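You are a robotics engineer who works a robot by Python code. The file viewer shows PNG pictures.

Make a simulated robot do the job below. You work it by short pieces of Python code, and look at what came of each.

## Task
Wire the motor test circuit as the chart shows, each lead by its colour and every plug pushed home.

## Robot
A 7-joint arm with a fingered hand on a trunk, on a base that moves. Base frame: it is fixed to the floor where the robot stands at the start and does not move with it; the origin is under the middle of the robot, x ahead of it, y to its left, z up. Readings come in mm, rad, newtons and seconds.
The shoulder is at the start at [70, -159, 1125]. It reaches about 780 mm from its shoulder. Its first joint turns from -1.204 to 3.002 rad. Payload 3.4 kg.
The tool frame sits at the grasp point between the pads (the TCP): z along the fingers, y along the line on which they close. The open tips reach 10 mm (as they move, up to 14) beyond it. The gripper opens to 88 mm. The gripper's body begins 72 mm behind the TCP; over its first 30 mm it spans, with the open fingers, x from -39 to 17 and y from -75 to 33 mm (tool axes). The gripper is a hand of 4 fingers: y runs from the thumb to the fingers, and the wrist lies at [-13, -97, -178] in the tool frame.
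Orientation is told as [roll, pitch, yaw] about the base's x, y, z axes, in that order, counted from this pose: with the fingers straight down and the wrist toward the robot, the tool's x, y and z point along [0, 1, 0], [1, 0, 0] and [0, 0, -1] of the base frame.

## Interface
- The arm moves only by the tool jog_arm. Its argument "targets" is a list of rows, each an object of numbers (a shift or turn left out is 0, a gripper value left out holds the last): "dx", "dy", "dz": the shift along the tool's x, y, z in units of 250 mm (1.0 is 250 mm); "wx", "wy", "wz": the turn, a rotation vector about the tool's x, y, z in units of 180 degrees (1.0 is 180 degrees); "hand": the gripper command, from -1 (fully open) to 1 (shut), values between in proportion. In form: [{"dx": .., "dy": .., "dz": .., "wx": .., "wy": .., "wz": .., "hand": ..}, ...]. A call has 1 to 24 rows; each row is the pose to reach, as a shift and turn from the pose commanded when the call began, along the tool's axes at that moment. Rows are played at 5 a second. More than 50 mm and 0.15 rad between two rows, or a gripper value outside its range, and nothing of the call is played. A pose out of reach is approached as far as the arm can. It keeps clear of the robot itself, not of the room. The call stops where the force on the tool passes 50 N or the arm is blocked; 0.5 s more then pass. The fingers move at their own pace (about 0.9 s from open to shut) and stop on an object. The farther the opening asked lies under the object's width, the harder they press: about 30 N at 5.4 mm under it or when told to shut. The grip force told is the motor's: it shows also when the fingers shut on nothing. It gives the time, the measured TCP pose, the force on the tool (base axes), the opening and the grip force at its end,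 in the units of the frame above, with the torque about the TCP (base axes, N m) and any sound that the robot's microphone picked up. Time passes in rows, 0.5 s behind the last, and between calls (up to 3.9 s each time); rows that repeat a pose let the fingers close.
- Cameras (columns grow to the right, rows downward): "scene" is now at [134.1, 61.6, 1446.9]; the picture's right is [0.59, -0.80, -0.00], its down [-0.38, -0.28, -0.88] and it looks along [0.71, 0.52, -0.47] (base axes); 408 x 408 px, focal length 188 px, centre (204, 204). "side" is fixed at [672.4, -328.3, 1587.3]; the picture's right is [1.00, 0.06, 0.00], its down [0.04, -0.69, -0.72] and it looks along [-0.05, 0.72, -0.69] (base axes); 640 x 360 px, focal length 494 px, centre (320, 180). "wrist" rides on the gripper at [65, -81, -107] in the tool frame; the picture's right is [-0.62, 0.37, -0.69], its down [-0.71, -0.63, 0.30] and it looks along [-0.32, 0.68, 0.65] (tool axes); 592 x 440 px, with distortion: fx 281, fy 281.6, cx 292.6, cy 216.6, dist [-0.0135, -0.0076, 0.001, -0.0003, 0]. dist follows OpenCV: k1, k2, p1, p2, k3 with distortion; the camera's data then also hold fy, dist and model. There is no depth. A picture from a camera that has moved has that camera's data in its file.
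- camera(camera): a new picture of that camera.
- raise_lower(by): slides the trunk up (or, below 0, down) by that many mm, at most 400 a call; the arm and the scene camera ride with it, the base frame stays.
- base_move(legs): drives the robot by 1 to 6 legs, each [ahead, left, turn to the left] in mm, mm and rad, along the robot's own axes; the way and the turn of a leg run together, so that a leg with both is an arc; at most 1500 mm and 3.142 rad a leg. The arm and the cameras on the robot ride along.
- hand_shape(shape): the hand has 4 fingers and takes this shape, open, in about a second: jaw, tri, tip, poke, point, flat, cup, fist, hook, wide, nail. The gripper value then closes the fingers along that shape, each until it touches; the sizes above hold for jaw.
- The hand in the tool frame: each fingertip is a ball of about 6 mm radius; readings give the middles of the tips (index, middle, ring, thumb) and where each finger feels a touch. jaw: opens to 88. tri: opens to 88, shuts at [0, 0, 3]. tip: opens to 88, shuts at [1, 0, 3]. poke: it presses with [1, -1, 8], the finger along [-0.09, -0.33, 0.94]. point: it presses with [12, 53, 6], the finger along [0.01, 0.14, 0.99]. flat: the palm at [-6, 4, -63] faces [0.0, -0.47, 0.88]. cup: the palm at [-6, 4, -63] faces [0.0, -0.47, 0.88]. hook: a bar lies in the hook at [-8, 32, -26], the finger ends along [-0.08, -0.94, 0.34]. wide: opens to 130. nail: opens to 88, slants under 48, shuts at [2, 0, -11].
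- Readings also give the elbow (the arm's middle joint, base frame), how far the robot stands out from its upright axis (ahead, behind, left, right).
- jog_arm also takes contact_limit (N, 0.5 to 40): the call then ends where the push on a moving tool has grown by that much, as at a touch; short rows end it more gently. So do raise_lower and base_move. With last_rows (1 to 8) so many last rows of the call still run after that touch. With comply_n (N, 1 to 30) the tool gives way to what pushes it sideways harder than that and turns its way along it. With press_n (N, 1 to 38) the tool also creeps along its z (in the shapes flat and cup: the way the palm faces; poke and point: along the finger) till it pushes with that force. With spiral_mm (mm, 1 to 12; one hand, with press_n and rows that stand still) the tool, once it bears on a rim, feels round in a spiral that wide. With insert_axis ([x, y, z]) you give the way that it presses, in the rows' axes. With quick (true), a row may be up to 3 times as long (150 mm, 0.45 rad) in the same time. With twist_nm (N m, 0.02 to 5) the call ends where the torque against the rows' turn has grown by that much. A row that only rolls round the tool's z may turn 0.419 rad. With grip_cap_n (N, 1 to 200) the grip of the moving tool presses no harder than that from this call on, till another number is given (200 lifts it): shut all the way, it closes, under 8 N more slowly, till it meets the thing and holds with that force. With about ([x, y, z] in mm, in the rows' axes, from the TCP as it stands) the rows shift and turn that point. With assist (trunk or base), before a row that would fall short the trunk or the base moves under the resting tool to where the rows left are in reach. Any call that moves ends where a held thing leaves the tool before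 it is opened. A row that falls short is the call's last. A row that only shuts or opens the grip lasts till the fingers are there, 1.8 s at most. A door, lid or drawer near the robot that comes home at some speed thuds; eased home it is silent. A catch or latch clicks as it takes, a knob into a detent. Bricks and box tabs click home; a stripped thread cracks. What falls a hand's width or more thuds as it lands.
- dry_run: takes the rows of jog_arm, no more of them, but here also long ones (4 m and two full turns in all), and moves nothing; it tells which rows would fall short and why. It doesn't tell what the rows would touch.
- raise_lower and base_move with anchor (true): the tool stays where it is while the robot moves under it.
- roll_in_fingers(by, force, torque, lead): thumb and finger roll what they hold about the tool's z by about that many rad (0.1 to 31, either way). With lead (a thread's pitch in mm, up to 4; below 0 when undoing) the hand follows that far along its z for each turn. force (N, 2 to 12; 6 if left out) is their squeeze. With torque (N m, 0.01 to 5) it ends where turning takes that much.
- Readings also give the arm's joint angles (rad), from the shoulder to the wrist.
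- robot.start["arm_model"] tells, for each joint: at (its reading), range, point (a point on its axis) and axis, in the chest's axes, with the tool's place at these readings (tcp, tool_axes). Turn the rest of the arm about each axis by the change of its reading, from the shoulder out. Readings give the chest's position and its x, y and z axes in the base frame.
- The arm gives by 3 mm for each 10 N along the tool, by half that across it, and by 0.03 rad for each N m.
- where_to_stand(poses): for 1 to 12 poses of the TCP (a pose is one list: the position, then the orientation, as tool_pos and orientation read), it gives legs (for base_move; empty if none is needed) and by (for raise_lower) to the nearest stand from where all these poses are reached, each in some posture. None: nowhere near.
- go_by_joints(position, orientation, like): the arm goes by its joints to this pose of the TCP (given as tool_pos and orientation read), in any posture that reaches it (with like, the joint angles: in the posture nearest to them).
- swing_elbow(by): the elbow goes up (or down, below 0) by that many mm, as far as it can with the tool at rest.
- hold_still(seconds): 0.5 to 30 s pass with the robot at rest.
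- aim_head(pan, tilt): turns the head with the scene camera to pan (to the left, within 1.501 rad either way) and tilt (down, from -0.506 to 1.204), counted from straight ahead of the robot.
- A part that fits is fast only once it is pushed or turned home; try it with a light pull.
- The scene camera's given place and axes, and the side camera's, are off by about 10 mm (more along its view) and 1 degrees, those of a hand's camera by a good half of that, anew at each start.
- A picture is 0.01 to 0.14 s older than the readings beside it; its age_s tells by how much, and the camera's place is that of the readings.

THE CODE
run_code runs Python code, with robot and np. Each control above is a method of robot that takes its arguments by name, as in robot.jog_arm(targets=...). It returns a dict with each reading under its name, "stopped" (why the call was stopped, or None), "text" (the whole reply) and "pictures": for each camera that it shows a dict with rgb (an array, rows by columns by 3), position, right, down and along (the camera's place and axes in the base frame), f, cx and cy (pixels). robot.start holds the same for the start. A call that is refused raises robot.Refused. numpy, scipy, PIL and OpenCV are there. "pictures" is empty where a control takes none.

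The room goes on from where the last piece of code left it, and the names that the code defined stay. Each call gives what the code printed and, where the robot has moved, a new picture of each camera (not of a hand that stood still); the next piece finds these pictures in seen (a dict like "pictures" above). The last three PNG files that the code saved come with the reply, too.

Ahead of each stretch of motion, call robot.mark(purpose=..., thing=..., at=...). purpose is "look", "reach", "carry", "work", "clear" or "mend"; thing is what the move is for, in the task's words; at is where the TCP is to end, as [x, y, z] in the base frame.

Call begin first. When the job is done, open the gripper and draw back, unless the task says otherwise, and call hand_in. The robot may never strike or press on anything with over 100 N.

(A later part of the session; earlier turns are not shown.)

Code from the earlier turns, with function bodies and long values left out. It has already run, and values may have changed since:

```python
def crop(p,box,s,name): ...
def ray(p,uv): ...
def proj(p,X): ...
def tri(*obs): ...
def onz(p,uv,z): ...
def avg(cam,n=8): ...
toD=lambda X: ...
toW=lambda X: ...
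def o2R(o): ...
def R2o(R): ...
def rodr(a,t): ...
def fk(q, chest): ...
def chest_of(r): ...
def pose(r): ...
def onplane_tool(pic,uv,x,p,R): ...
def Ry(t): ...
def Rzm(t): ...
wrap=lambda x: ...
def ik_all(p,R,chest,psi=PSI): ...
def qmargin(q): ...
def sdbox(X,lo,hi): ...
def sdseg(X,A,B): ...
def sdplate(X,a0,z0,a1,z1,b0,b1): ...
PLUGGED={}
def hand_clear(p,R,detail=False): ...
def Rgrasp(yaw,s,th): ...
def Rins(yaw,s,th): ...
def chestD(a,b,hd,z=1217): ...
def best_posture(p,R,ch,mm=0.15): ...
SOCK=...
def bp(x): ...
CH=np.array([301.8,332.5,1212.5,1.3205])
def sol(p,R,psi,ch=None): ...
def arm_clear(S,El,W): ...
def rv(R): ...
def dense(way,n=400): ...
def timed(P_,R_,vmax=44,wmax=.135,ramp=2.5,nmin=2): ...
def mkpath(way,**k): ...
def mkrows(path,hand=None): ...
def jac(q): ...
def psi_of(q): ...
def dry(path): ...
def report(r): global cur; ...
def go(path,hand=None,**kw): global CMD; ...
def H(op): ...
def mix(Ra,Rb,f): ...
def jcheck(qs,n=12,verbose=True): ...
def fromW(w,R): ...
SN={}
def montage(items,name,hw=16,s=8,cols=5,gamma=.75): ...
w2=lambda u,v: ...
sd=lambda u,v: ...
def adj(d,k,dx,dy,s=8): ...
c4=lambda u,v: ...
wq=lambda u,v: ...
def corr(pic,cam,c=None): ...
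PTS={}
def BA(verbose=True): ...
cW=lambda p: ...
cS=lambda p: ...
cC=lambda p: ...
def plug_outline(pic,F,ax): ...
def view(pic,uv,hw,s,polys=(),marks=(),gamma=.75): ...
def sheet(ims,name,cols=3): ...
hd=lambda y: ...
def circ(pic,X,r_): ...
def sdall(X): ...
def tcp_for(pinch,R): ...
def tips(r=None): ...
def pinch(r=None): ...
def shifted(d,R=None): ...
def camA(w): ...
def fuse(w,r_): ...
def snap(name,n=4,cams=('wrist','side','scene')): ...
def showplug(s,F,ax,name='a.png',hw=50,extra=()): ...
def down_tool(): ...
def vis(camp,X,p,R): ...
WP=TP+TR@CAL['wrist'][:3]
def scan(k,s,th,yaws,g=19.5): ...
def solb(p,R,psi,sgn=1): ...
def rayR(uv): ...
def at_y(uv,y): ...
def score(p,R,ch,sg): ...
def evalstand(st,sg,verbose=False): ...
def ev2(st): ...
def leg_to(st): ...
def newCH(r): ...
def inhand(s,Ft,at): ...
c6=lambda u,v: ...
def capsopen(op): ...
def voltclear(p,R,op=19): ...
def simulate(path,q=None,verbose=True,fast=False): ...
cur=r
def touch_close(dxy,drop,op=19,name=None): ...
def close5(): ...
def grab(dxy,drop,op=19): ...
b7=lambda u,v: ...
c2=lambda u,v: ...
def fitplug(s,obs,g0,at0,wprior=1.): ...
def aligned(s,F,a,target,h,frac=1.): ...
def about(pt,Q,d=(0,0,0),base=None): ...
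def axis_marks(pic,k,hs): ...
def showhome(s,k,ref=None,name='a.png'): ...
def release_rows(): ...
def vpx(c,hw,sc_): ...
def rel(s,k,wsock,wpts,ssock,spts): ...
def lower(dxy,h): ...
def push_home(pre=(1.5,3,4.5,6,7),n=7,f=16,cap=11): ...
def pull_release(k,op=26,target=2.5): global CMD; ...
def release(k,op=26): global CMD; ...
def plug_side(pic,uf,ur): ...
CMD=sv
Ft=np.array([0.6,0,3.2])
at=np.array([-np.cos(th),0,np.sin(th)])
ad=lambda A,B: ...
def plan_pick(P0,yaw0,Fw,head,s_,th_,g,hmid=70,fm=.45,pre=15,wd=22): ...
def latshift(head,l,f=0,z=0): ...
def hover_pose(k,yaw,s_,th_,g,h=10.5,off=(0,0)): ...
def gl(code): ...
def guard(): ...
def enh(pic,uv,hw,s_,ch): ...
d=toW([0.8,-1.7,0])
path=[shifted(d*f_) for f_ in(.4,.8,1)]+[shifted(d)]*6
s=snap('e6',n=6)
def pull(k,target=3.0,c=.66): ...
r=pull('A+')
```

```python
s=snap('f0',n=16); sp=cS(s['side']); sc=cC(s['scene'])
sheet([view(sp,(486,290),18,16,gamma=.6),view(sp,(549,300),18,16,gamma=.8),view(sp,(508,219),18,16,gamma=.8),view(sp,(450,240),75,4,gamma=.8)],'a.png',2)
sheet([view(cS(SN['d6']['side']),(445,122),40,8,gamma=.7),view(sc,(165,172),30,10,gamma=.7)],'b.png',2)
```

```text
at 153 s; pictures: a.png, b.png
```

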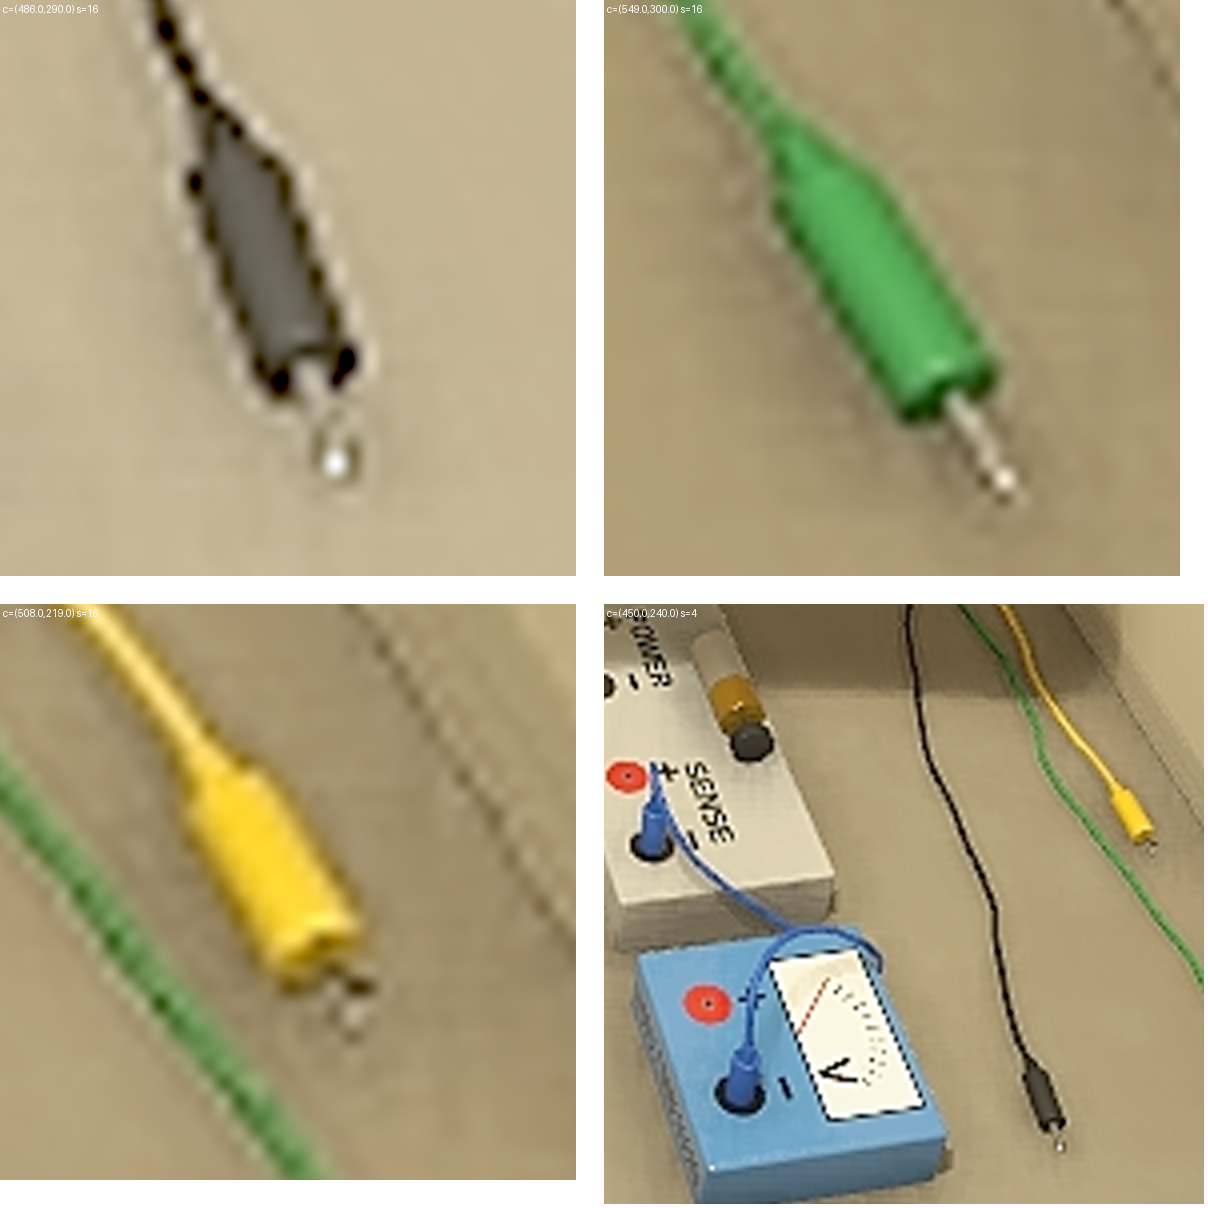

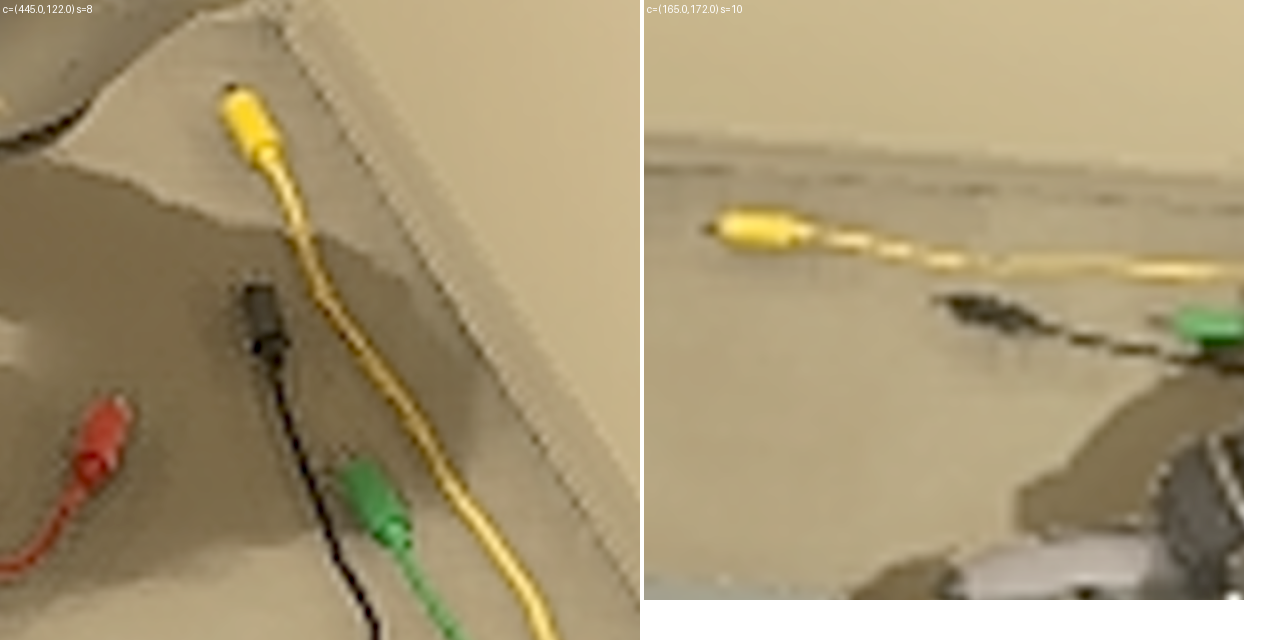

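```python
guard(); PLUGGED['A+']=SOCK['A+']
LP={}
LP['kR']=plug_side(sp,(487.25,294.9),(482.9,283.1))
LP['gR']=plug_side(sp,(531+(945-604)/16,282+392/16),(531+(826-604)/16,282+190/16))
LP['yR']=plug_side(sp,(490+317/16,201+(955-604)/16),(490+228/16,201+(795-604)/16))
s6=cS(SN['d6']['side'])
LP['kL']=plug_side(s6,(405+258/8,82+295/8),(405+268/8,82+340/8))
LP['gL']=plug_side(s6,(405+360/8,82+476/8),(405+390/8,82+526/8))
LP['yL']=plug_side(s6,(405+238/8,82+102/8),(405+260/8,82+146/8))
def head_of(a_): return np.degrees(np.arctan2(*toD(a_)[[1,0]]))
def gscan(key,ths=(28,33,38),g=21):
    Fq,a_=LP[key]; hh=head_of(a_)
    for s_ in(1,-1):
        for th_ in ths:
            R=Rgrasp(hh,s_,th_); p=tcp_for(Fq-a_*g+[0,0,1.2],R); x=best_posture(p,R,CH)
            print(key,s_,th_,hand_clear(p,R,True),bp(x),'cam',np.round(toD(p+R@WP)))
for key in LP: gscan(key,(33,))
for k in('B-','P-'):
    for s_ in(1,-1): print(k,s_); scan(k,s_,33,range(110,220,10))
```

```text
front [968.45 -46.66 806.3 ] len 25.8 heading -97.1
front [1072.54  -92.03  806.3 ] len 26.9 heading -91.3
front [1090.74  107.51  806.3 ] len 28.5 heading -93.2
front [1073.35  479.49  806.3 ] len 24.2 heading 76.6
front [1070.48  384.88  806.3 ] len 24.5 heading 89.5
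front [1107.04  586.59  806.3 ] len 26.8 heading 85.3
kR 1 33 {'desk': (13, 1), 'boxes': (27, 7), 'wall': (15, 20)} c12 psi-20 d523 rngNone cam [1061.  -29.  935.]
kR -1 33 {'desk': (13, 8), 'boxes': (14, 18), 'motor': (36, 18)} c61 psi-60 d359 rng(-68, 116) cam [896.  98. 867.]
gR 1 33 {'desk': (13, 1), 'wall': (-77, 20)} None cam [1163.  -65.  935.]
gR -1 33 {'desk': (13, 8), 'wall': (24, 3)} c97 psi-12 d442 rng(-84, 68) cam [986.  44. 867.]
yR 1 33 {'desk': (13, 1), 'wall': (-95, 20)} None cam [1182.  132.  935.]
yR -1 33 {'desk': (13, 8), 'wall': (10, 7)} c95 psi-4 d446 rng(-36, 112) cam [1009.  246.  867.]
kL 1 33 {'desk': (13, 1)} c69 psi-4 d466 rng(-4, 88) cam [980. 472. 935.]
kL -1 33 {'desk': (13, 8), 'wall': (-40, 20)} None cam [1129.  328.  867.]
gL 1 33 {'desk': (13, 1), 'wall': (37, 3)} c68 psi-28 d439 rng(-28, 119) cam [981. 356. 935.]
gL -1 33 {'desk': (13, 8), 'wall': (-66, 20)} None cam [1159.  250.  867.]
yL 1 33 {'desk': (13, 1), 'wall': (9, 7)} c49 psi12 d548 rng(8, 76) cam [1016.  565.  935.]
yL -1 33 {'desk': (13, 8), 'wall': (-89, 20)} None cam [1185.  446.  867.]
B- 1
110 {'boxes': 19, 'plugA+': 13} c82 psi4 d506 rng(4, 88) vis side 8 15 wrist 24 27
120 {'boxes': 19, 'plugA+': 17} c68 psi8 d532 rng(8, 84) vis side 8 15 wrist 24 27
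130 {'boxes': 19} c46 psi12 d556 rng(12, 80) vis side 10 16 wrist 24 27
B- -1
130 {'boxes': 8, 'plugA+': 7} c58 psi20 d404 rng(4, 92) vis side 10 16 wrist -4 -1
140 {'boxes': 8, 'plugA+': 20} c60 psi0 d426 rng(0, 88) vis side 14 20 wrist -4 -1
150 {'boxes': 8} c61 psi0 d451 rng(0, 88) vis side 14 21 wrist -4 -1
160 {'boxes': 8} c66 psi0 d478 rng(0, 84) vis side 13 21 wrist -4 -1
170 {'boxes': 8, 'plugB+': 22} c74 psi4 d505 rng(0, 84) vis side 13 21 wrist -4 -1
180 {'boxes': 8, 'plugB+': 17} c60 psi4 d532 rng(0, 80) vis side 14 21 wrist -4 -1
190 {'boxes': 8, 'plugB+': 12} c35 psi16 d558 rng(4, 68) vis side 15 22 wrist -4 -1
P- 1
110 {'boxes': 19, 'motor': 12} c82 psi-40 d413 rng(-56, 92) vis side -2 4 wrist 24 27
120 {'boxes': 19, 'motor': 10} c88 psi-32 d426 rng(-48, 100) vis side 0 5 wrist 24 27
130 {'boxes': 19, 'motor': 9} c95 psi-16 d437 rng(-44, 96) vis side 4 10 wrist 24 27
140 {'boxes': 19, 'motor': 9} c95 psi-8 d445 rng(-40, 88) vis side 6 12 wrist 24 27
150 {'boxes': 19, 'motor': 10} c95 psi-4 d452 rng(-32, 80) vis side 9 14 wrist 24 27
160 {'boxes': 19, 'motor': 13} c95 psi-4 d456 rng(-24, 72) vis side 11 17 wrist 24 27
170 {'boxes': 19, 'motor': 17} c96 psi-4 d457 rng(-20, 68) vis side 11 17 wrist 24 27
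180 {'boxes': 19, 'motor': 16} c94 psi-12 d456 rng(-12, 64) vis side 12 18 wrist 24 27
190 {'boxes': 19, 'motor': 12} c87 psi-4 d452 rng(-4, 59) vis side 12 19 wrist 24 27
200 {'boxes': 13, 'motor': 9} c83 psi4 d446 rng(0, 59) vis side 13 20 wrist 24 27
210 {'boxes': 10, 'motor': 8} c66 psi8 d438 rng(8, 56) vis side 15 21 wrist 24 27
P- -1
170 {'boxes': 8, 'motor': 0} c71 psi-44 d427 rng(-56, 88) vis side 9 15 wrist -4 -1
180 {'boxes': 8, 'motor': 3} c76 psi-36 d441 rng(-56, 96) vis side 10 16 wrist -4 -1
190 {'boxes': 8, 'motor': 4} c84 psi-20 d453 rng(-52, 104) vis side 11 17 wrist -4 -1
200 {'boxes': 8, 'motor': 10} c86 psi-12 d463 rng(-44, 112) vis side 12 18 wrist -4 -1
210 {'boxes': 8, 'motor': 9} c83 psi-12 d470 rng(-40, 108) vis side 14 20 wrist -4 -1
at 153 s; pictures: none, as the robot has not moved
```

```python
r=release('A+')
Fk,ak=LP['kR']; hk=-98
def pick_way(yaw0,Fq,head,s_,th_,g,mids,pre=15,wd=22):
    R=Rgrasp(head,s_,th_); p=tcp_for(Fq-hd(head)*g+[0,0,1.2],R); Pp,Rp=CMD
    return [(Pp-hd(yaw0)*wd+[0,0,wd],Rp)]+[(toW(m_[:3]),mix(Rp,R,m_[3])) for m_ in mids]+[(p+[0,0,pre+32],mix(Rp,R,.97)),(p+[0,0,pre],R)]
way=pick_way(158,Fk,hk,-1,33,21.5,[(935,330,915,.25),(975,120,905,.7)])
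path=mkpath(way); o=simulate(path); dry(path)
s=snap('f1',n=6); showhome(s,'A+')
```

```text
stopped None | tcpD [838.2 435.  858.6] | err [-2.28 -0.02 -6.55] [-0.37 -0.16  0.  ] | F [0.06 0.61 0.3 ] M [0.02, 0.0, 0.0] | open 24.9 0.0 | q [ 1.51  0.64  0.73  1.64  0.45 -0.58 -1.31] psi 53 trunk 1209
    mean force: [-0.16, 0.26, 0.43]
    fingertips: [[-0.6, 19.7, 3.2], [-7.4, -4.4, -41.3], [-21.3, -5.5, -47.5], [-1.2, -19.5, 2.5]]
    joints allow a turn about the tool's z of: [1.396, -1.745]
0 [843. 434. 865.] [ 1.53  0.65  0.72  1.63  0.45 -0.6  -1.3 ] psi53 h12 a63 e0 (-59, 128)
3 [909. 377. 908.] [ 1.89  0.75  0.47  1.75  0.36 -0.54 -1.09] psi44 h68 a103 e0 (-84, 128)
6 [943. 307. 915.] [ 2.25  0.71  0.13  1.95  0.31 -0.27 -0.94] psi33 h82 a121 e0 (-92, 128)
9 [966. 215. 912.] [ 2.46  0.6  -0.15  2.1   0.33 -0.01 -0.89] psi21 h79 a129 e0 (-96, 128)
12 [975. 116. 905.] [ 2.49  0.52 -0.34  2.21  0.36  0.31 -0.86] psi11 h89 a118 e0 (-96, 128)
15 [972.   1. 879.] [ 2.34  0.61 -0.45  2.18  0.34  0.71 -0.81] psi3 h62 a107 e0 (-92, 128)
18 [972. -24. 825.] [ 2.01  0.67 -0.27  2.03  0.44  0.95 -0.77] psi1 h27 a73 e0 (-84, 128)
rows 19 min hand 12 min arm 63 qm 0.29 maxerr 0.4
dry: every row is in reach
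at 155 s; pictures: scene, wrist, side, a.png
```

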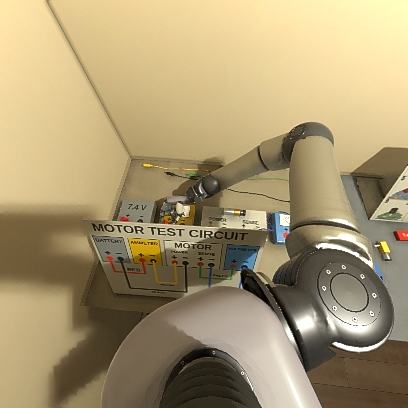

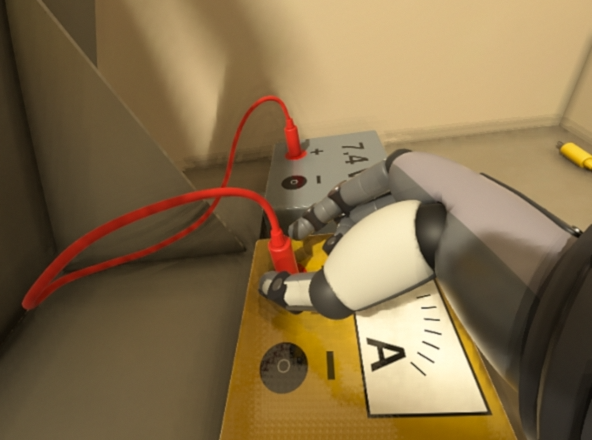

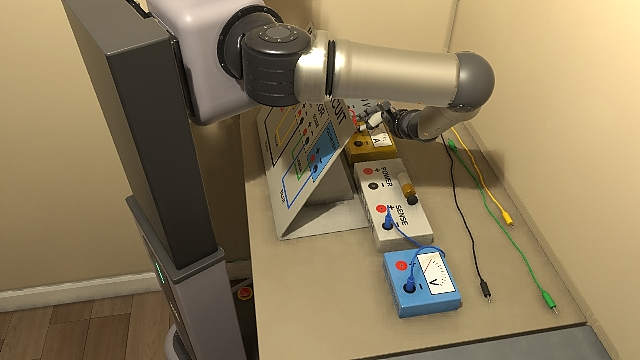

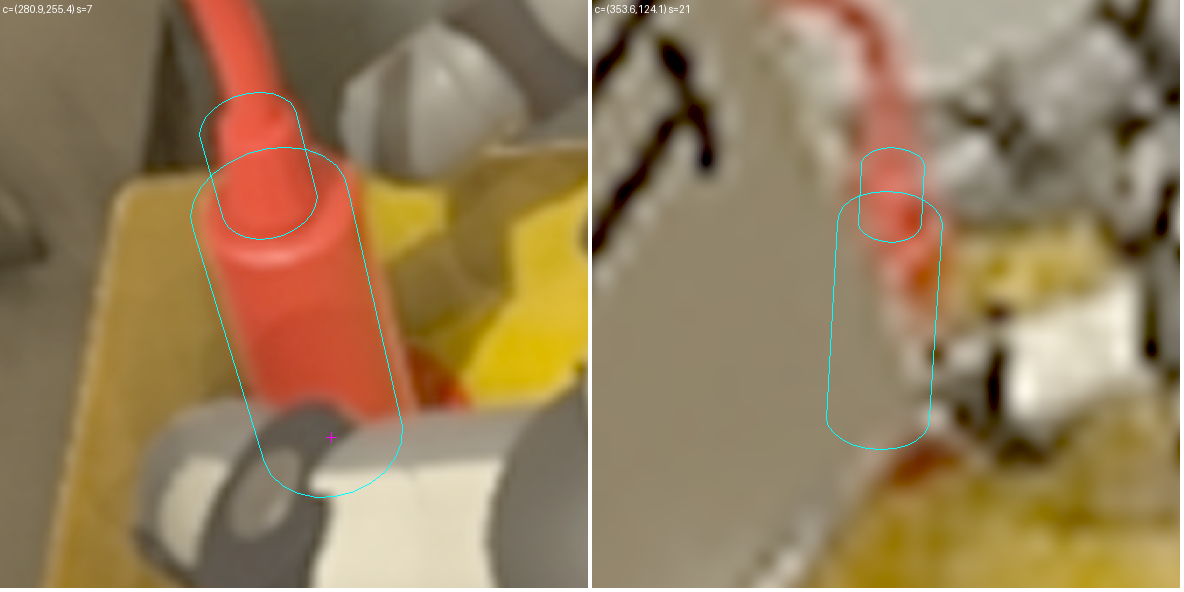

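```python
robot.mark(purpose='reach',thing='black plug',at=[round(x) for x in way[-1][0]])
n=len(path); r=go(path,hand=[H(26)]*6+[H(21)]*(n-6))
def pregrasp_view(name,Fq,head,dl=0,df=0,dz=0,hw=34):
    s=SN[name]; w=cW(s['wrist']); sp=cS(s['side']); Fy=Fq+latshift(head,dl,df,dz); c_=Fy-hd(head)*14; tp=tips(s['r'])[[0,3]]
    sheet([view(w,proj(w,c_),hw,300/hw,gamma=.5),view(w,proj(w,c_),hw,300/hw,gamma=.5,polys=plug_outline(w,Fy,hd(head))+[circ(w,t,5.3) for t in tp]),view(sp,proj(sp,c_),20,15,gamma=.5),view(sp,proj(sp,c_),20,15,gamma=.5,polys=plug_outline(sp,Fy,hd(head))+[circ(sp,t,5.3) for t in tp])],'a.png',2)
    d=pinch(s['r'])-Fy; print('pinch rel: along %.1f left %.1f up %.1f'%(d@hd(head),d@hd(head+90),d[2]))
s=snap('f2',n=16); pregrasp_view('f2',Fk,hk)
```

```text
stopped None | tcpD [970.41 -24.83 826.9 ] | err [-1.21 -0.73  1.89] [-0.07 -0.05 -0.07] | F [0.39 0.31 0.2 ] M [0.03, 0.02, 0.01] | open 18.6 0.1 | q [ 2.02  0.66 -0.28  2.05  0.43  0.96 -0.76] psi 0 trunk 1209
    fingertips: [[0.0, 15.2, 4.3], [-7.3, -3.6, -39.6], [-21.3, -5.5, -47.5], [0.2, -17.8, 3.0]]
    joints allow a turn about the tool's z of: [5.76, -4.014]
pinch rel: along -20.1 left -2.8 up 17.6
at 160 s; pictures: scene, wrist, side, a.png
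```

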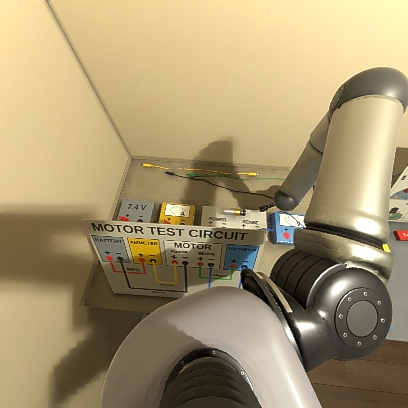

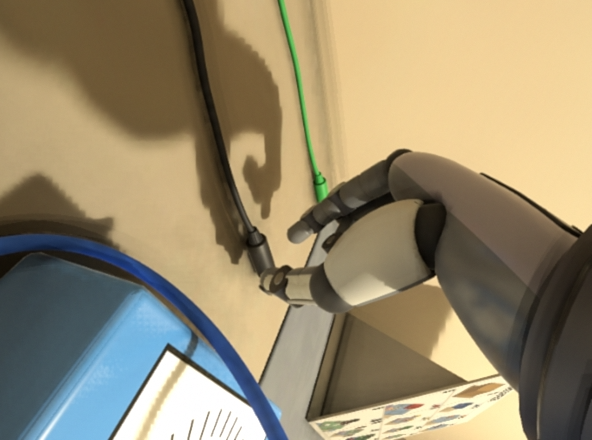

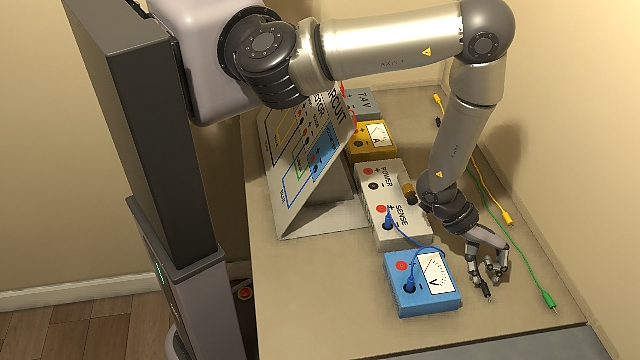

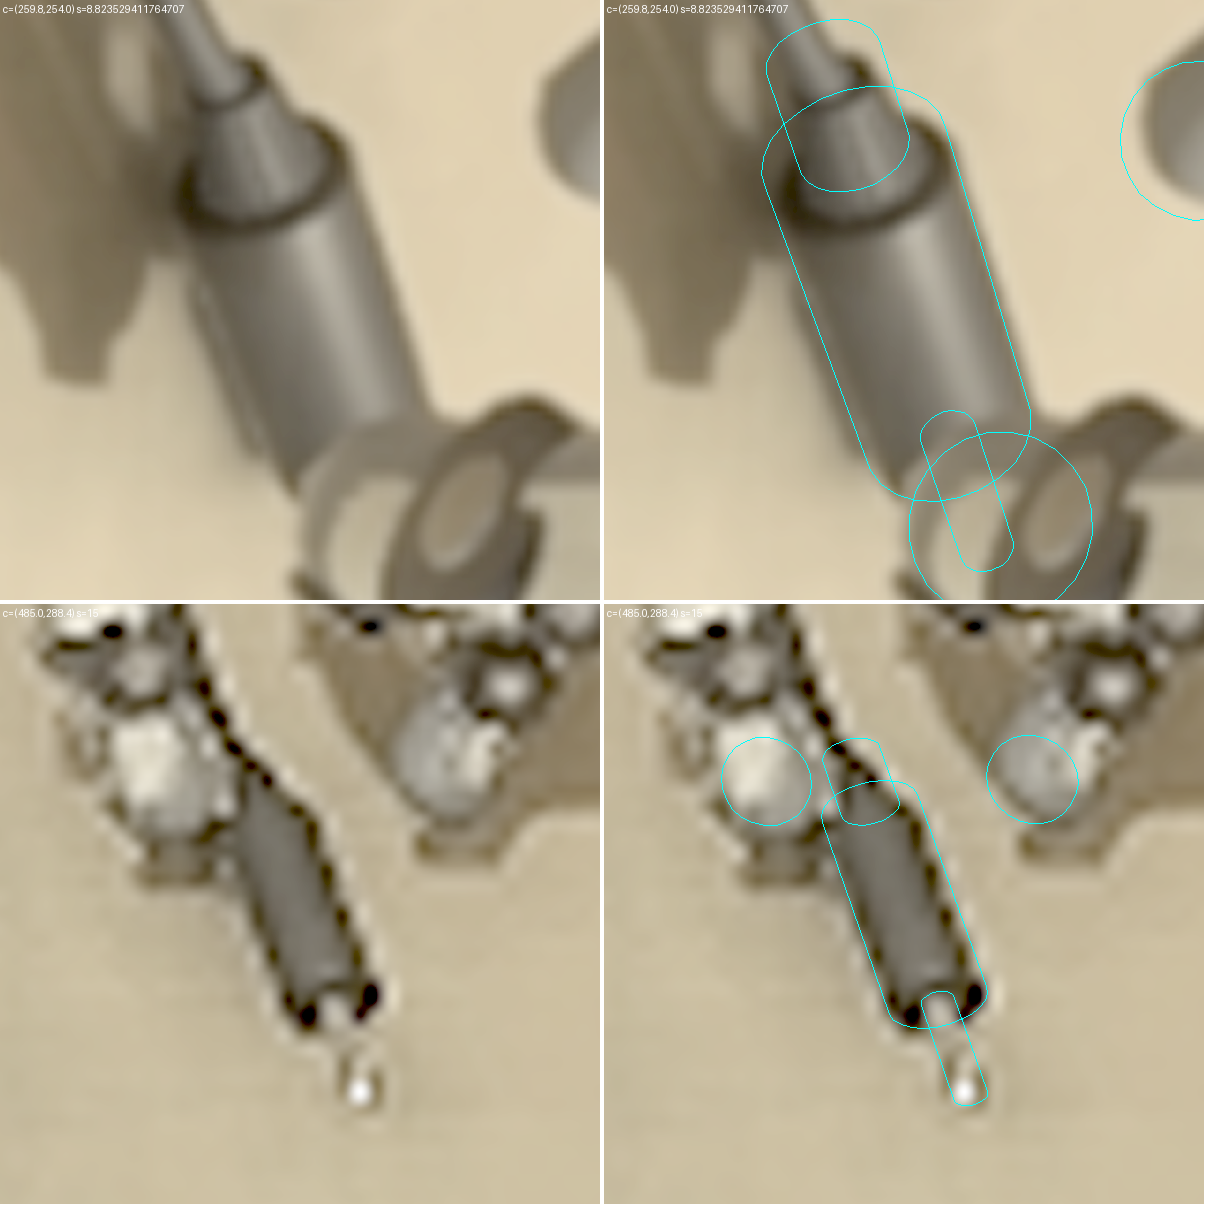

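```python
d=toD(latshift(hk,1.7,0.4))
robot.mark(purpose='reach',thing='black plug',at=[round(x) for x in CMD[0]+toW([d[0],d[1],-15])])
r=grab(d[:2],15,op=21)
s=snap('f3',n=12); w=cW(s['wrist']); F,ax=inhand(s,Ft+21.5*at,at); print(toD(F),toD(ax),toD(Fk)); showplug(s,F,ax,hw=42)
```

```text
stopped None | tcpD [973.3  -24.87 811.  ] | err [0. 0. 0.] [0. 0. 0.] | F [ 0.87 -2.19  4.1 ] M [-0.04, -0.09, 0.01] | open 7.0 5.0 | q [ 1.94  0.67 -0.24  1.99  0.43  0.96 -0.75] psi 0 trunk 1209
    mean force: [0.65, 0.15, 3.54]
    fingertips: [[1.6, 9.8, 3.6], [-6.6, -3.2, -44.3], [-21.0, -6.1, -49.5], [-0.3, -10.0, 1.8]]
    touch: [[1.7, 9.0, 6.8], -, -, [1.2, -5.2, 3.1]]
    joints allow a turn about the tool's z of: [5.236, -4.014]
[[982.94 -26.85 807.16]
 [963.23 -24.69 809.61]]
[969.54 -47.58 807.31] [-0.14 -0.99  0.  ] [968.45 -46.66 806.3 ]
at 163 s; pictures: scene, wrist, side, a.png
```

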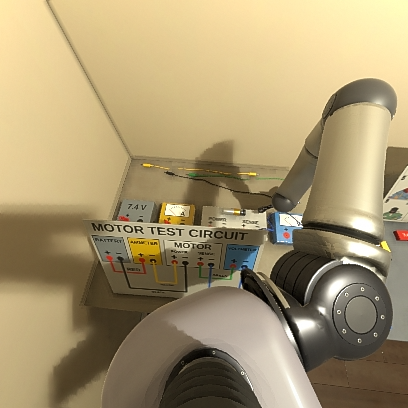

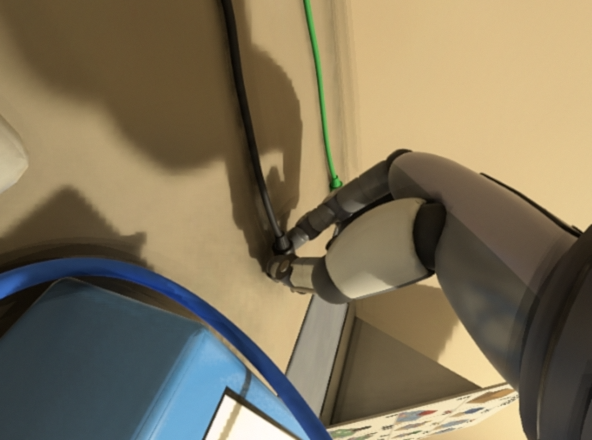

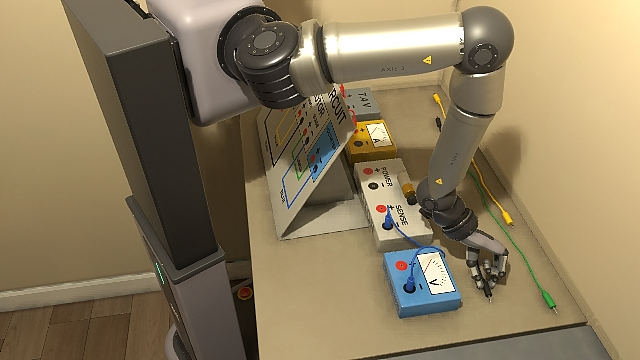

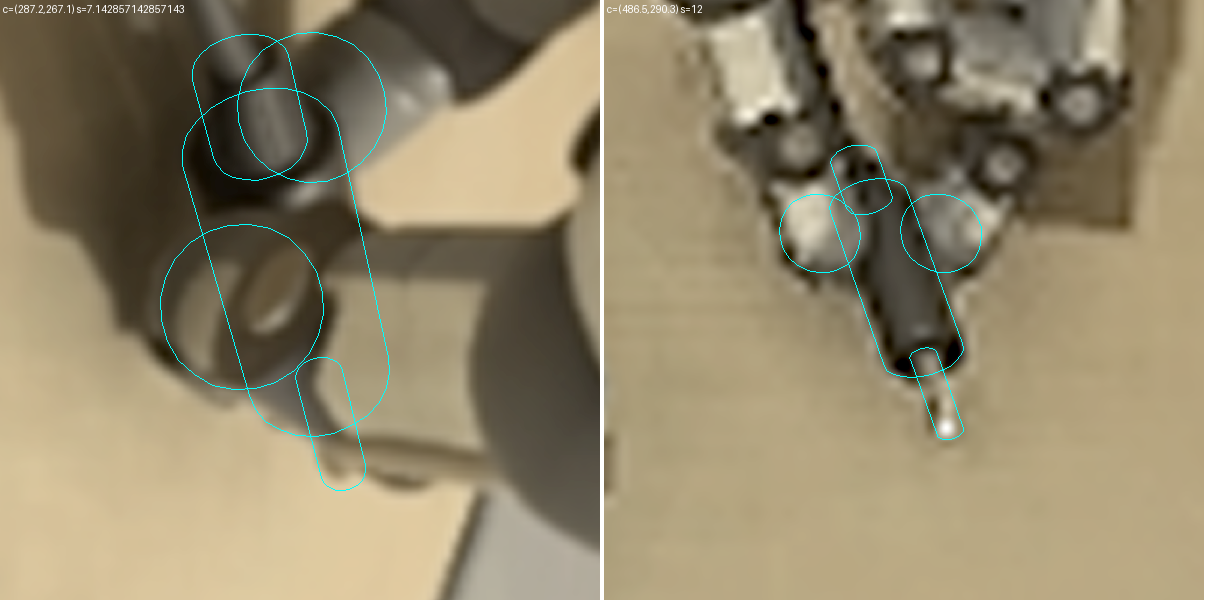

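```python
guard()
pH,RH=hover_pose('B-',158,-1,33,21.5,h=11.5,off=(1,1.5))
pa,Ra=CMD
way=[(pa+[0,0,25],Ra),(toW([982,20,890]),mix(Ra,RH,.18)),(toW([978,230,915]),mix(Ra,RH,.6)),(toW([930,440,912]),mix(Ra,RH,.95)),(pH-hd(158)*34+[0,0,10],RH),(pH,RH)]
path=mkpath(way,vmax=40,wmax=.125); o=simulate(path); dry(path)
for p,R in path[::2]: print(np.round(toD(p+R@(Ft+35*at))),np.round(toD(p+R@WP)),hand_clear(p,R,True))
```

```text
0 [973. -25. 819.] [ 1.97  0.66 -0.25  2.01  0.44  0.95 -0.75] psi0 h22 a68 e0 (-84, 128)
4 [982.  23. 891.] [ 2.47  0.63 -0.5   2.16  0.24  0.47 -0.84] psi7 h80 a129 e0 (-96, 128)
8 [980. 142. 911.] [ 2.55  0.68 -0.34  2.07  0.18 -0.03 -0.87] psi19 h92 a129 e0 (-100, 128)
12 [973. 281. 915.] [ 2.23  0.77  0.12  1.82  0.21 -0.41 -0.9 ] psi33 h90 a89 e0 (-96, 128)
16 [934. 429. 912.] [ 1.74  0.61  0.63  1.49  0.36 -0.7  -1.03] psi46 h73 a70 e0 (-84, 119)
20 [848. 532. 890.] [ 1.52  0.4   0.83  1.47  0.47 -0.53 -1.12] psi57 h36 a64 e0 (-56, 96)
21 [841. 534. 888.] [ 1.51  0.4   0.84  1.49  0.47 -0.51 -1.14] psi58 h30 a63 e0 (-56, 96)
rows 22 min hand 22 min arm 63 qm 0.35 maxerr 0.3
dry: every row is in reach
[968. -61. 816.] [900.  99. 875.] {'desk': (23, 8), 'boxes': (22, 18), 'motor': (37, 18)}
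[975. -46. 863.] [900. 102. 940.] {}
[983. -11. 879.] [900. 109. 989.] {}
[985.  41. 884.] [ 902.  127. 1022.] {}
[985. 115. 887.] [ 910.  164. 1046.] {}
[984. 194. 886.] [ 922.  203. 1058.] {}
[977. 266. 882.] [ 935.  237. 1058.] {}
[960. 345. 879.] [ 943.  280. 1049.] {}
[933. 427. 876.] [ 941.  335. 1034.] {}
[894. 499. 868.] [ 914.  395. 1018.] {}
[846. 533. 854.] [ 868.  428. 1002.] {'boxes': (37, 1), 'plugB+': (36, 8)}
at 163 s; pictures: scene, wrist, side
```

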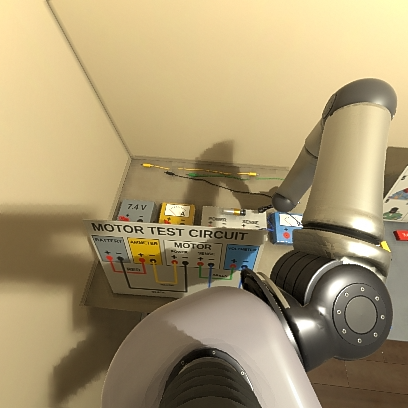

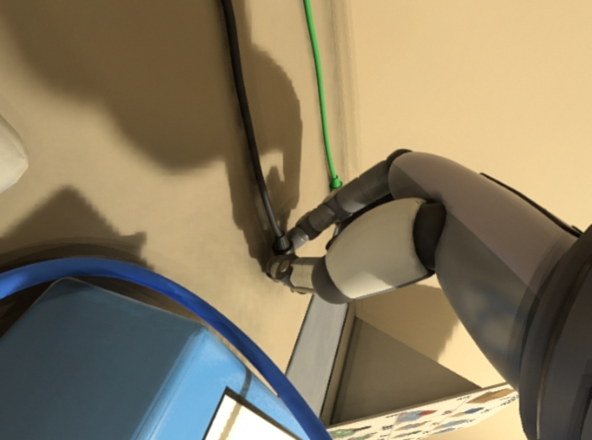

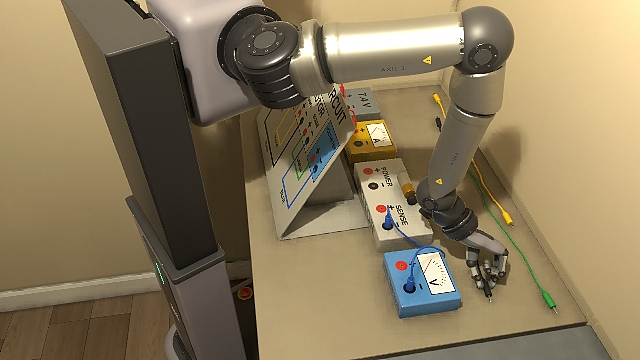

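```python
robot.mark(purpose='carry',thing='black plug to battery - socket',at=[round(x) for x in pH])
r=go(path,hand=1,grip_cap_n=5)
def hover_view(name,k,g,n=20):
    s=snap(name,n=n); w=cW(s['wrist']); F,ax=inhand(s,Ft+g*at,at); print('apex',toD(F+13.5*ax),'sock',toD(PTS[k]),proj(w,PTS[k]),proj(w,F+13.5*ax))
    sheet([view(w,(296,292),14,21,gamma=.6,marks=[proj(w,PTS[k]),proj(w,F+13.5*ax)]),view(w,(288,268),42,7,gamma=.6,polys=plug_outline(w,F,ax))],'a.png',2); return s,w
s,w=hover_view('f4','B-',21.5)
```

```text
stopped None | tcpD [839.67 536.64 889.4 ] | err [-1.27  2.67  1.44] [-0.24  0.17 -0.39] | F [ 0.62 -0.78 -0.7 ] M [-0.01, 0.01, 0.02] | open 7.7 3.5 | q [ 1.51  0.41  0.85  1.49  0.46 -0.5  -1.11] psi 59 trunk 1209
    fingertips: [[0.7, 10.7, 2.9], [-6.2, -3.5, -46.0], [-21.1, -5.2, -51.9], [-0.3, -10.0, 1.8]]
    touch: [[1.7, 7.2, 3.2], -, -, [1.7, -5.0, 2.5]]
    joints allow a turn about the tool's z of: [1.222, -1.222]
apex [837.19 537.28 852.13] sock [837.62 533.42 840.19] [296.91 307.  ] [293.38 291.17]
at 168 s; pictures: scene, wrist, side, a.png
```

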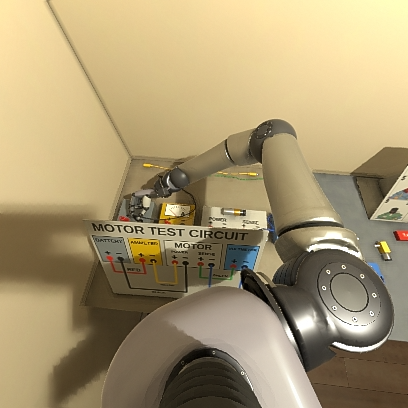

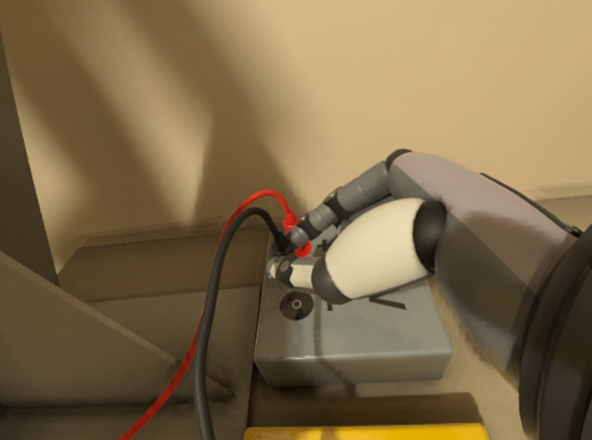

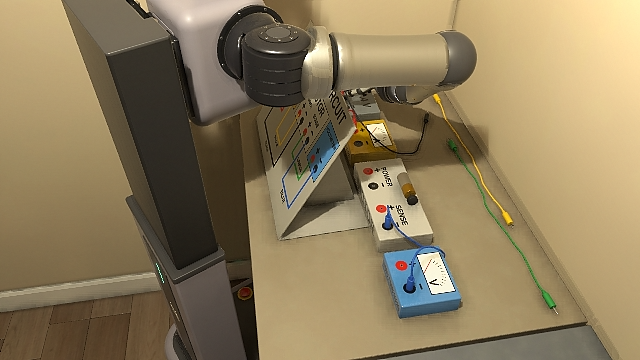

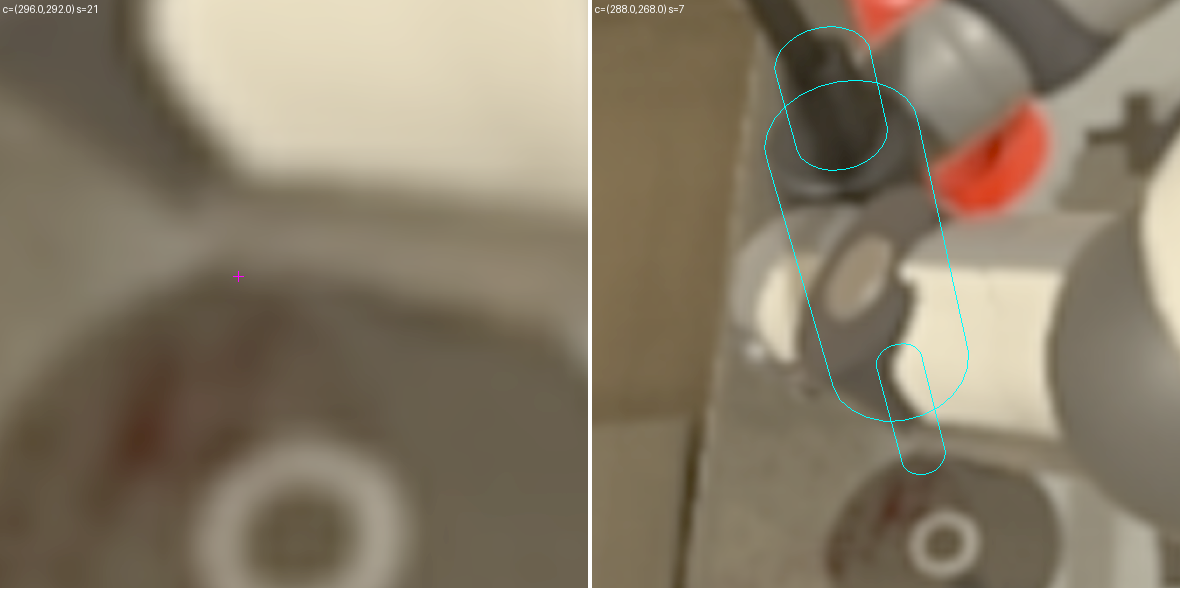

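```python
s=snap('f4',n=40,cams=('wrist','side')); w=cW(s['wrist']); wg=cW(SN['f3']['wrist'])
def enh2(pic,uv,hw,s_,lo,hi,ch=(.33,.34,.33)):
    g_=pic['rgb'].astype(float)@np.array(ch); g_=np.clip((g_-lo)/(hi-lo)*255,0,255); return view({'rgb':np.stack([g_]*3,-1).astype(np.uint8)},uv,hw,s_,gamma=1)
sheet([enh2(w,(290,288),14,14,35,90),enh(w,(290,288),14,14,[1,0,-1]),enh2(w,(282,244),20,9.8,0,70),view(wg,(290,288),14,14,gamma=.7),enh(wg,(290,288),14,14,[1,0,-1]),enh2(wg,(282,244),20,9.8,0,70)],'a.png',3)
sp=cS(s['side']); F,ax=inhand(s,Ft+21.5*at,at)
sheet([view(sp,proj(sp,F),14,21,gamma=.6),view(sp,proj(sp,F),14,21,gamma=.6,polys=plug_outline(sp,F,ax),marks=[proj(sp,PTS['B-'])])],'b.png',2)
```

```text
at 168 s; pictures: a.png, b.png
```

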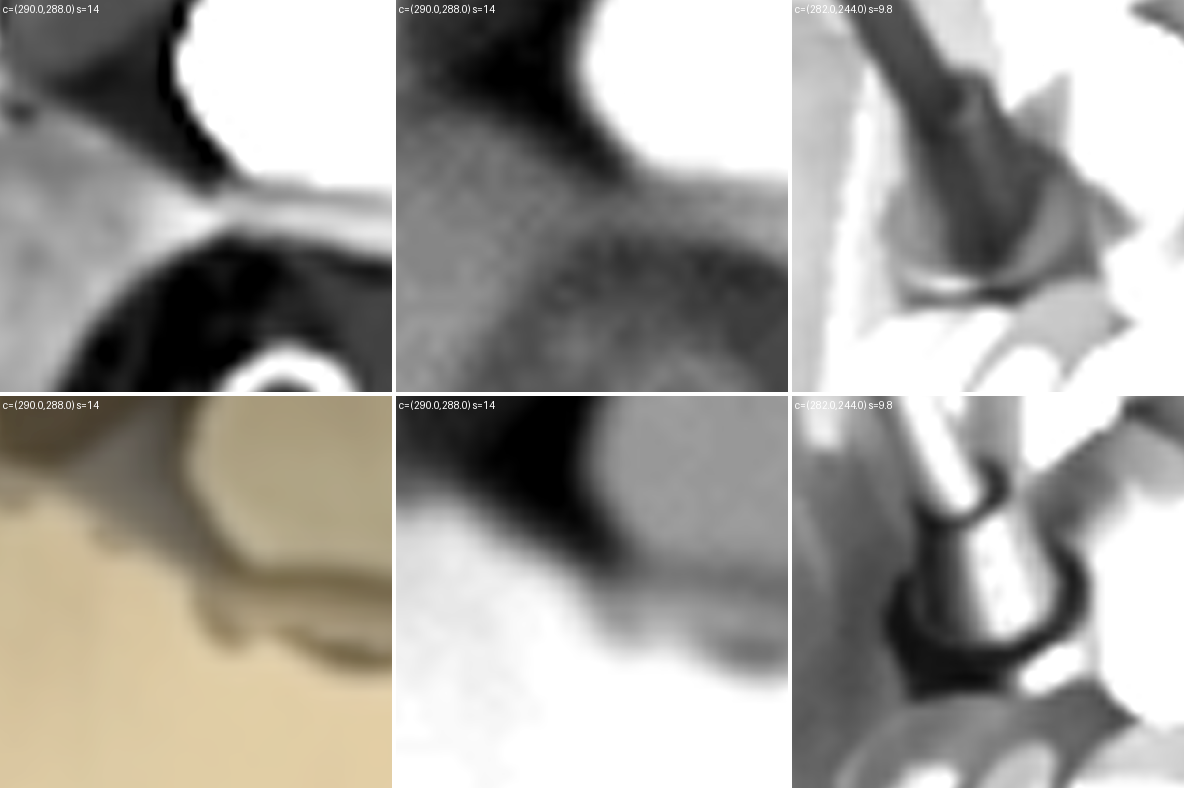

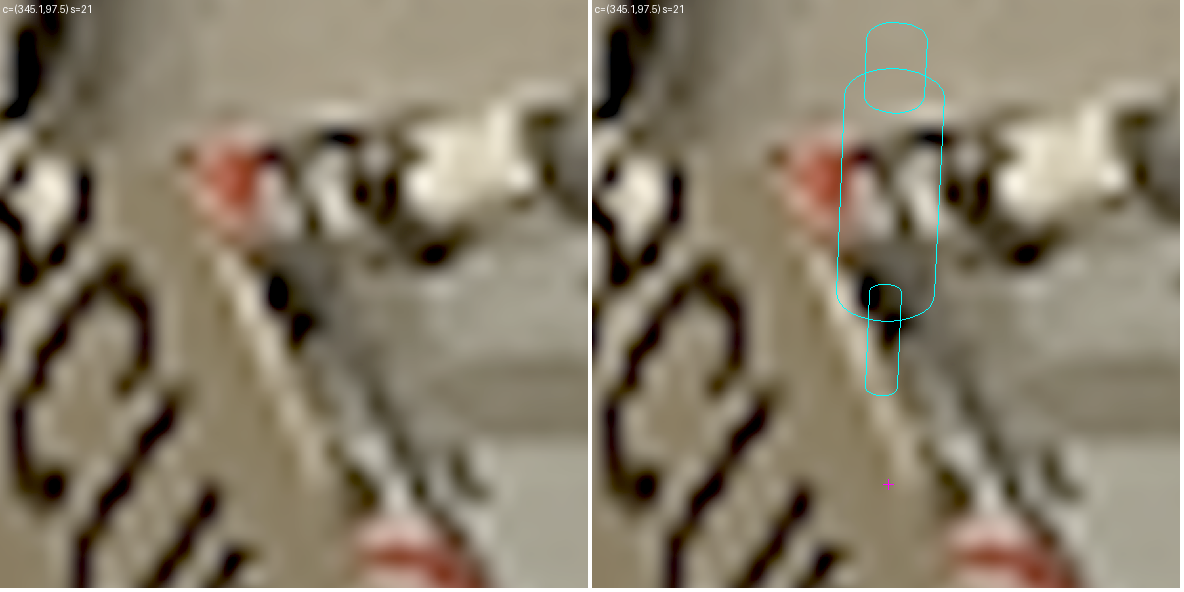

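```python
Hh=toD(onz(w,(296.3,303.6),840.3)); print('hole',Hh)
for uv in((292.3,289.8),(293.3,290.4)): print(toD(onz(w,uv,854.1))-Hh)
print('pinch',toD(pinch(s['r']))-Hh)
for nm,k,uv in(('d3b','B+',(299.8,296.4)),('e3','A+',(295.9,297.2))):
    w_=cW(SN[nm]['wrist']); H_=toD(onz(w_,uv,840.3)); print(nm,'hole-PTS',H_-toD(PTS[k]),'pinch-hole',toD(pinch(SN[nm]['r']))-H_)
for nm,k in(('d4','B+'),('d5','B+'),('e4','A+'),('e5','A+'),('e6','A+')): print(nm,toD(pinch(SN[nm]['r'])-PTS[k]),toD(SN[nm]['r']['wrist_force']))
```

```text
hole [837.27 535.88 840.3 ]
[-0.46  1.09 13.8 ]
[ 0.17  0.58 13.8 ]
pinch [ 1.03  1.53 46.95]
d3b hole-PTS [0.84 0.54 0.04] pinch-hole [-2.71 -1.68 45.04]
e3 hole-PTS [1.31 0.7  0.07] pinch-hole [-0.6  -2.36 43.21]
d4 [-0.83  0.34 31.01] [ 0.64 -1.1   0.7 ]
d5 [ 1.66  0.45 14.97] [ 1.53 -2.05 13.2 ]
e4 [ 0.12  1.59 31.38] [-0.66 -0.14  0.7 ]
e5 [-0.25  1.07 22.76] [ 0.67 -3.38 15.9 ]
e6 [ 2.41 -0.13 13.22] [ 2.7  -1.95 15.1 ]
at 168 s; pictures: none, as the robot has not moved
```

```python
robot.mark(purpose='carry',thing='black plug into battery - socket',at=[round(x) for x in CMD[0]+toW([0,-1.3,-20])])
r=lower((-0.1,-1.4),11.8)
def in_view(name,prev,g):
    s=snap(name,n=10); w=cW(s['wrist']); F,ax=inhand(s,Ft+g*at,at); print('apex',toD(F+13.5*ax),'pinch',toD(pinch(s['r'])))
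    sheet([view(cW(SN[prev]['wrist']),(288,268),42,7,gamma=.55,polys=plug_outline(w,F,ax)),view(w,(288,268),42,7,gamma=.55,polys=plug_outline(w,F,ax))],'a.png',2); return s,w
s,w=in_view('f5','f4',21.5)
```

```text
stopped stopped in row 8: the force on the tool changed by as much as was asked; the commanded pose now lies on the row's line, as far along as the tool got | tcpD [841.77 532.79 872.3 ] | err [0. 0. 0.] [0. 0. 0.] | F [1.08 0.96 1.1 ] M [0.01, -0.02, -0.01] | open 5.7 3.9 | q [ 1.46  0.4   0.86  1.45  0.45 -0.52 -1.13] psi 59 trunk 1209
    fingertips: [[0.3, 10.0, 3.9], [-6.2, -3.5, -46.0], [-21.1, -5.2, -51.9], [0.0, -9.7, 2.6]]
    touch: [[1.1, 7.2, 4.2], -, -, [0.5, -5.7, 2.5]]
    joints allow a turn about the tool's z of: [1.222, -1.047]
    stopped in row 8: the force on the tool changed by as much as was asked; the commanded pose now lies on the row's line, as far along as the tool got
went down 17.6 depth 5.8
apex [838.91 533.76 835.81] pinch [839.24 533.95 870.4 ]
at 170 s; pictures: scene, wrist, side, a.png
```

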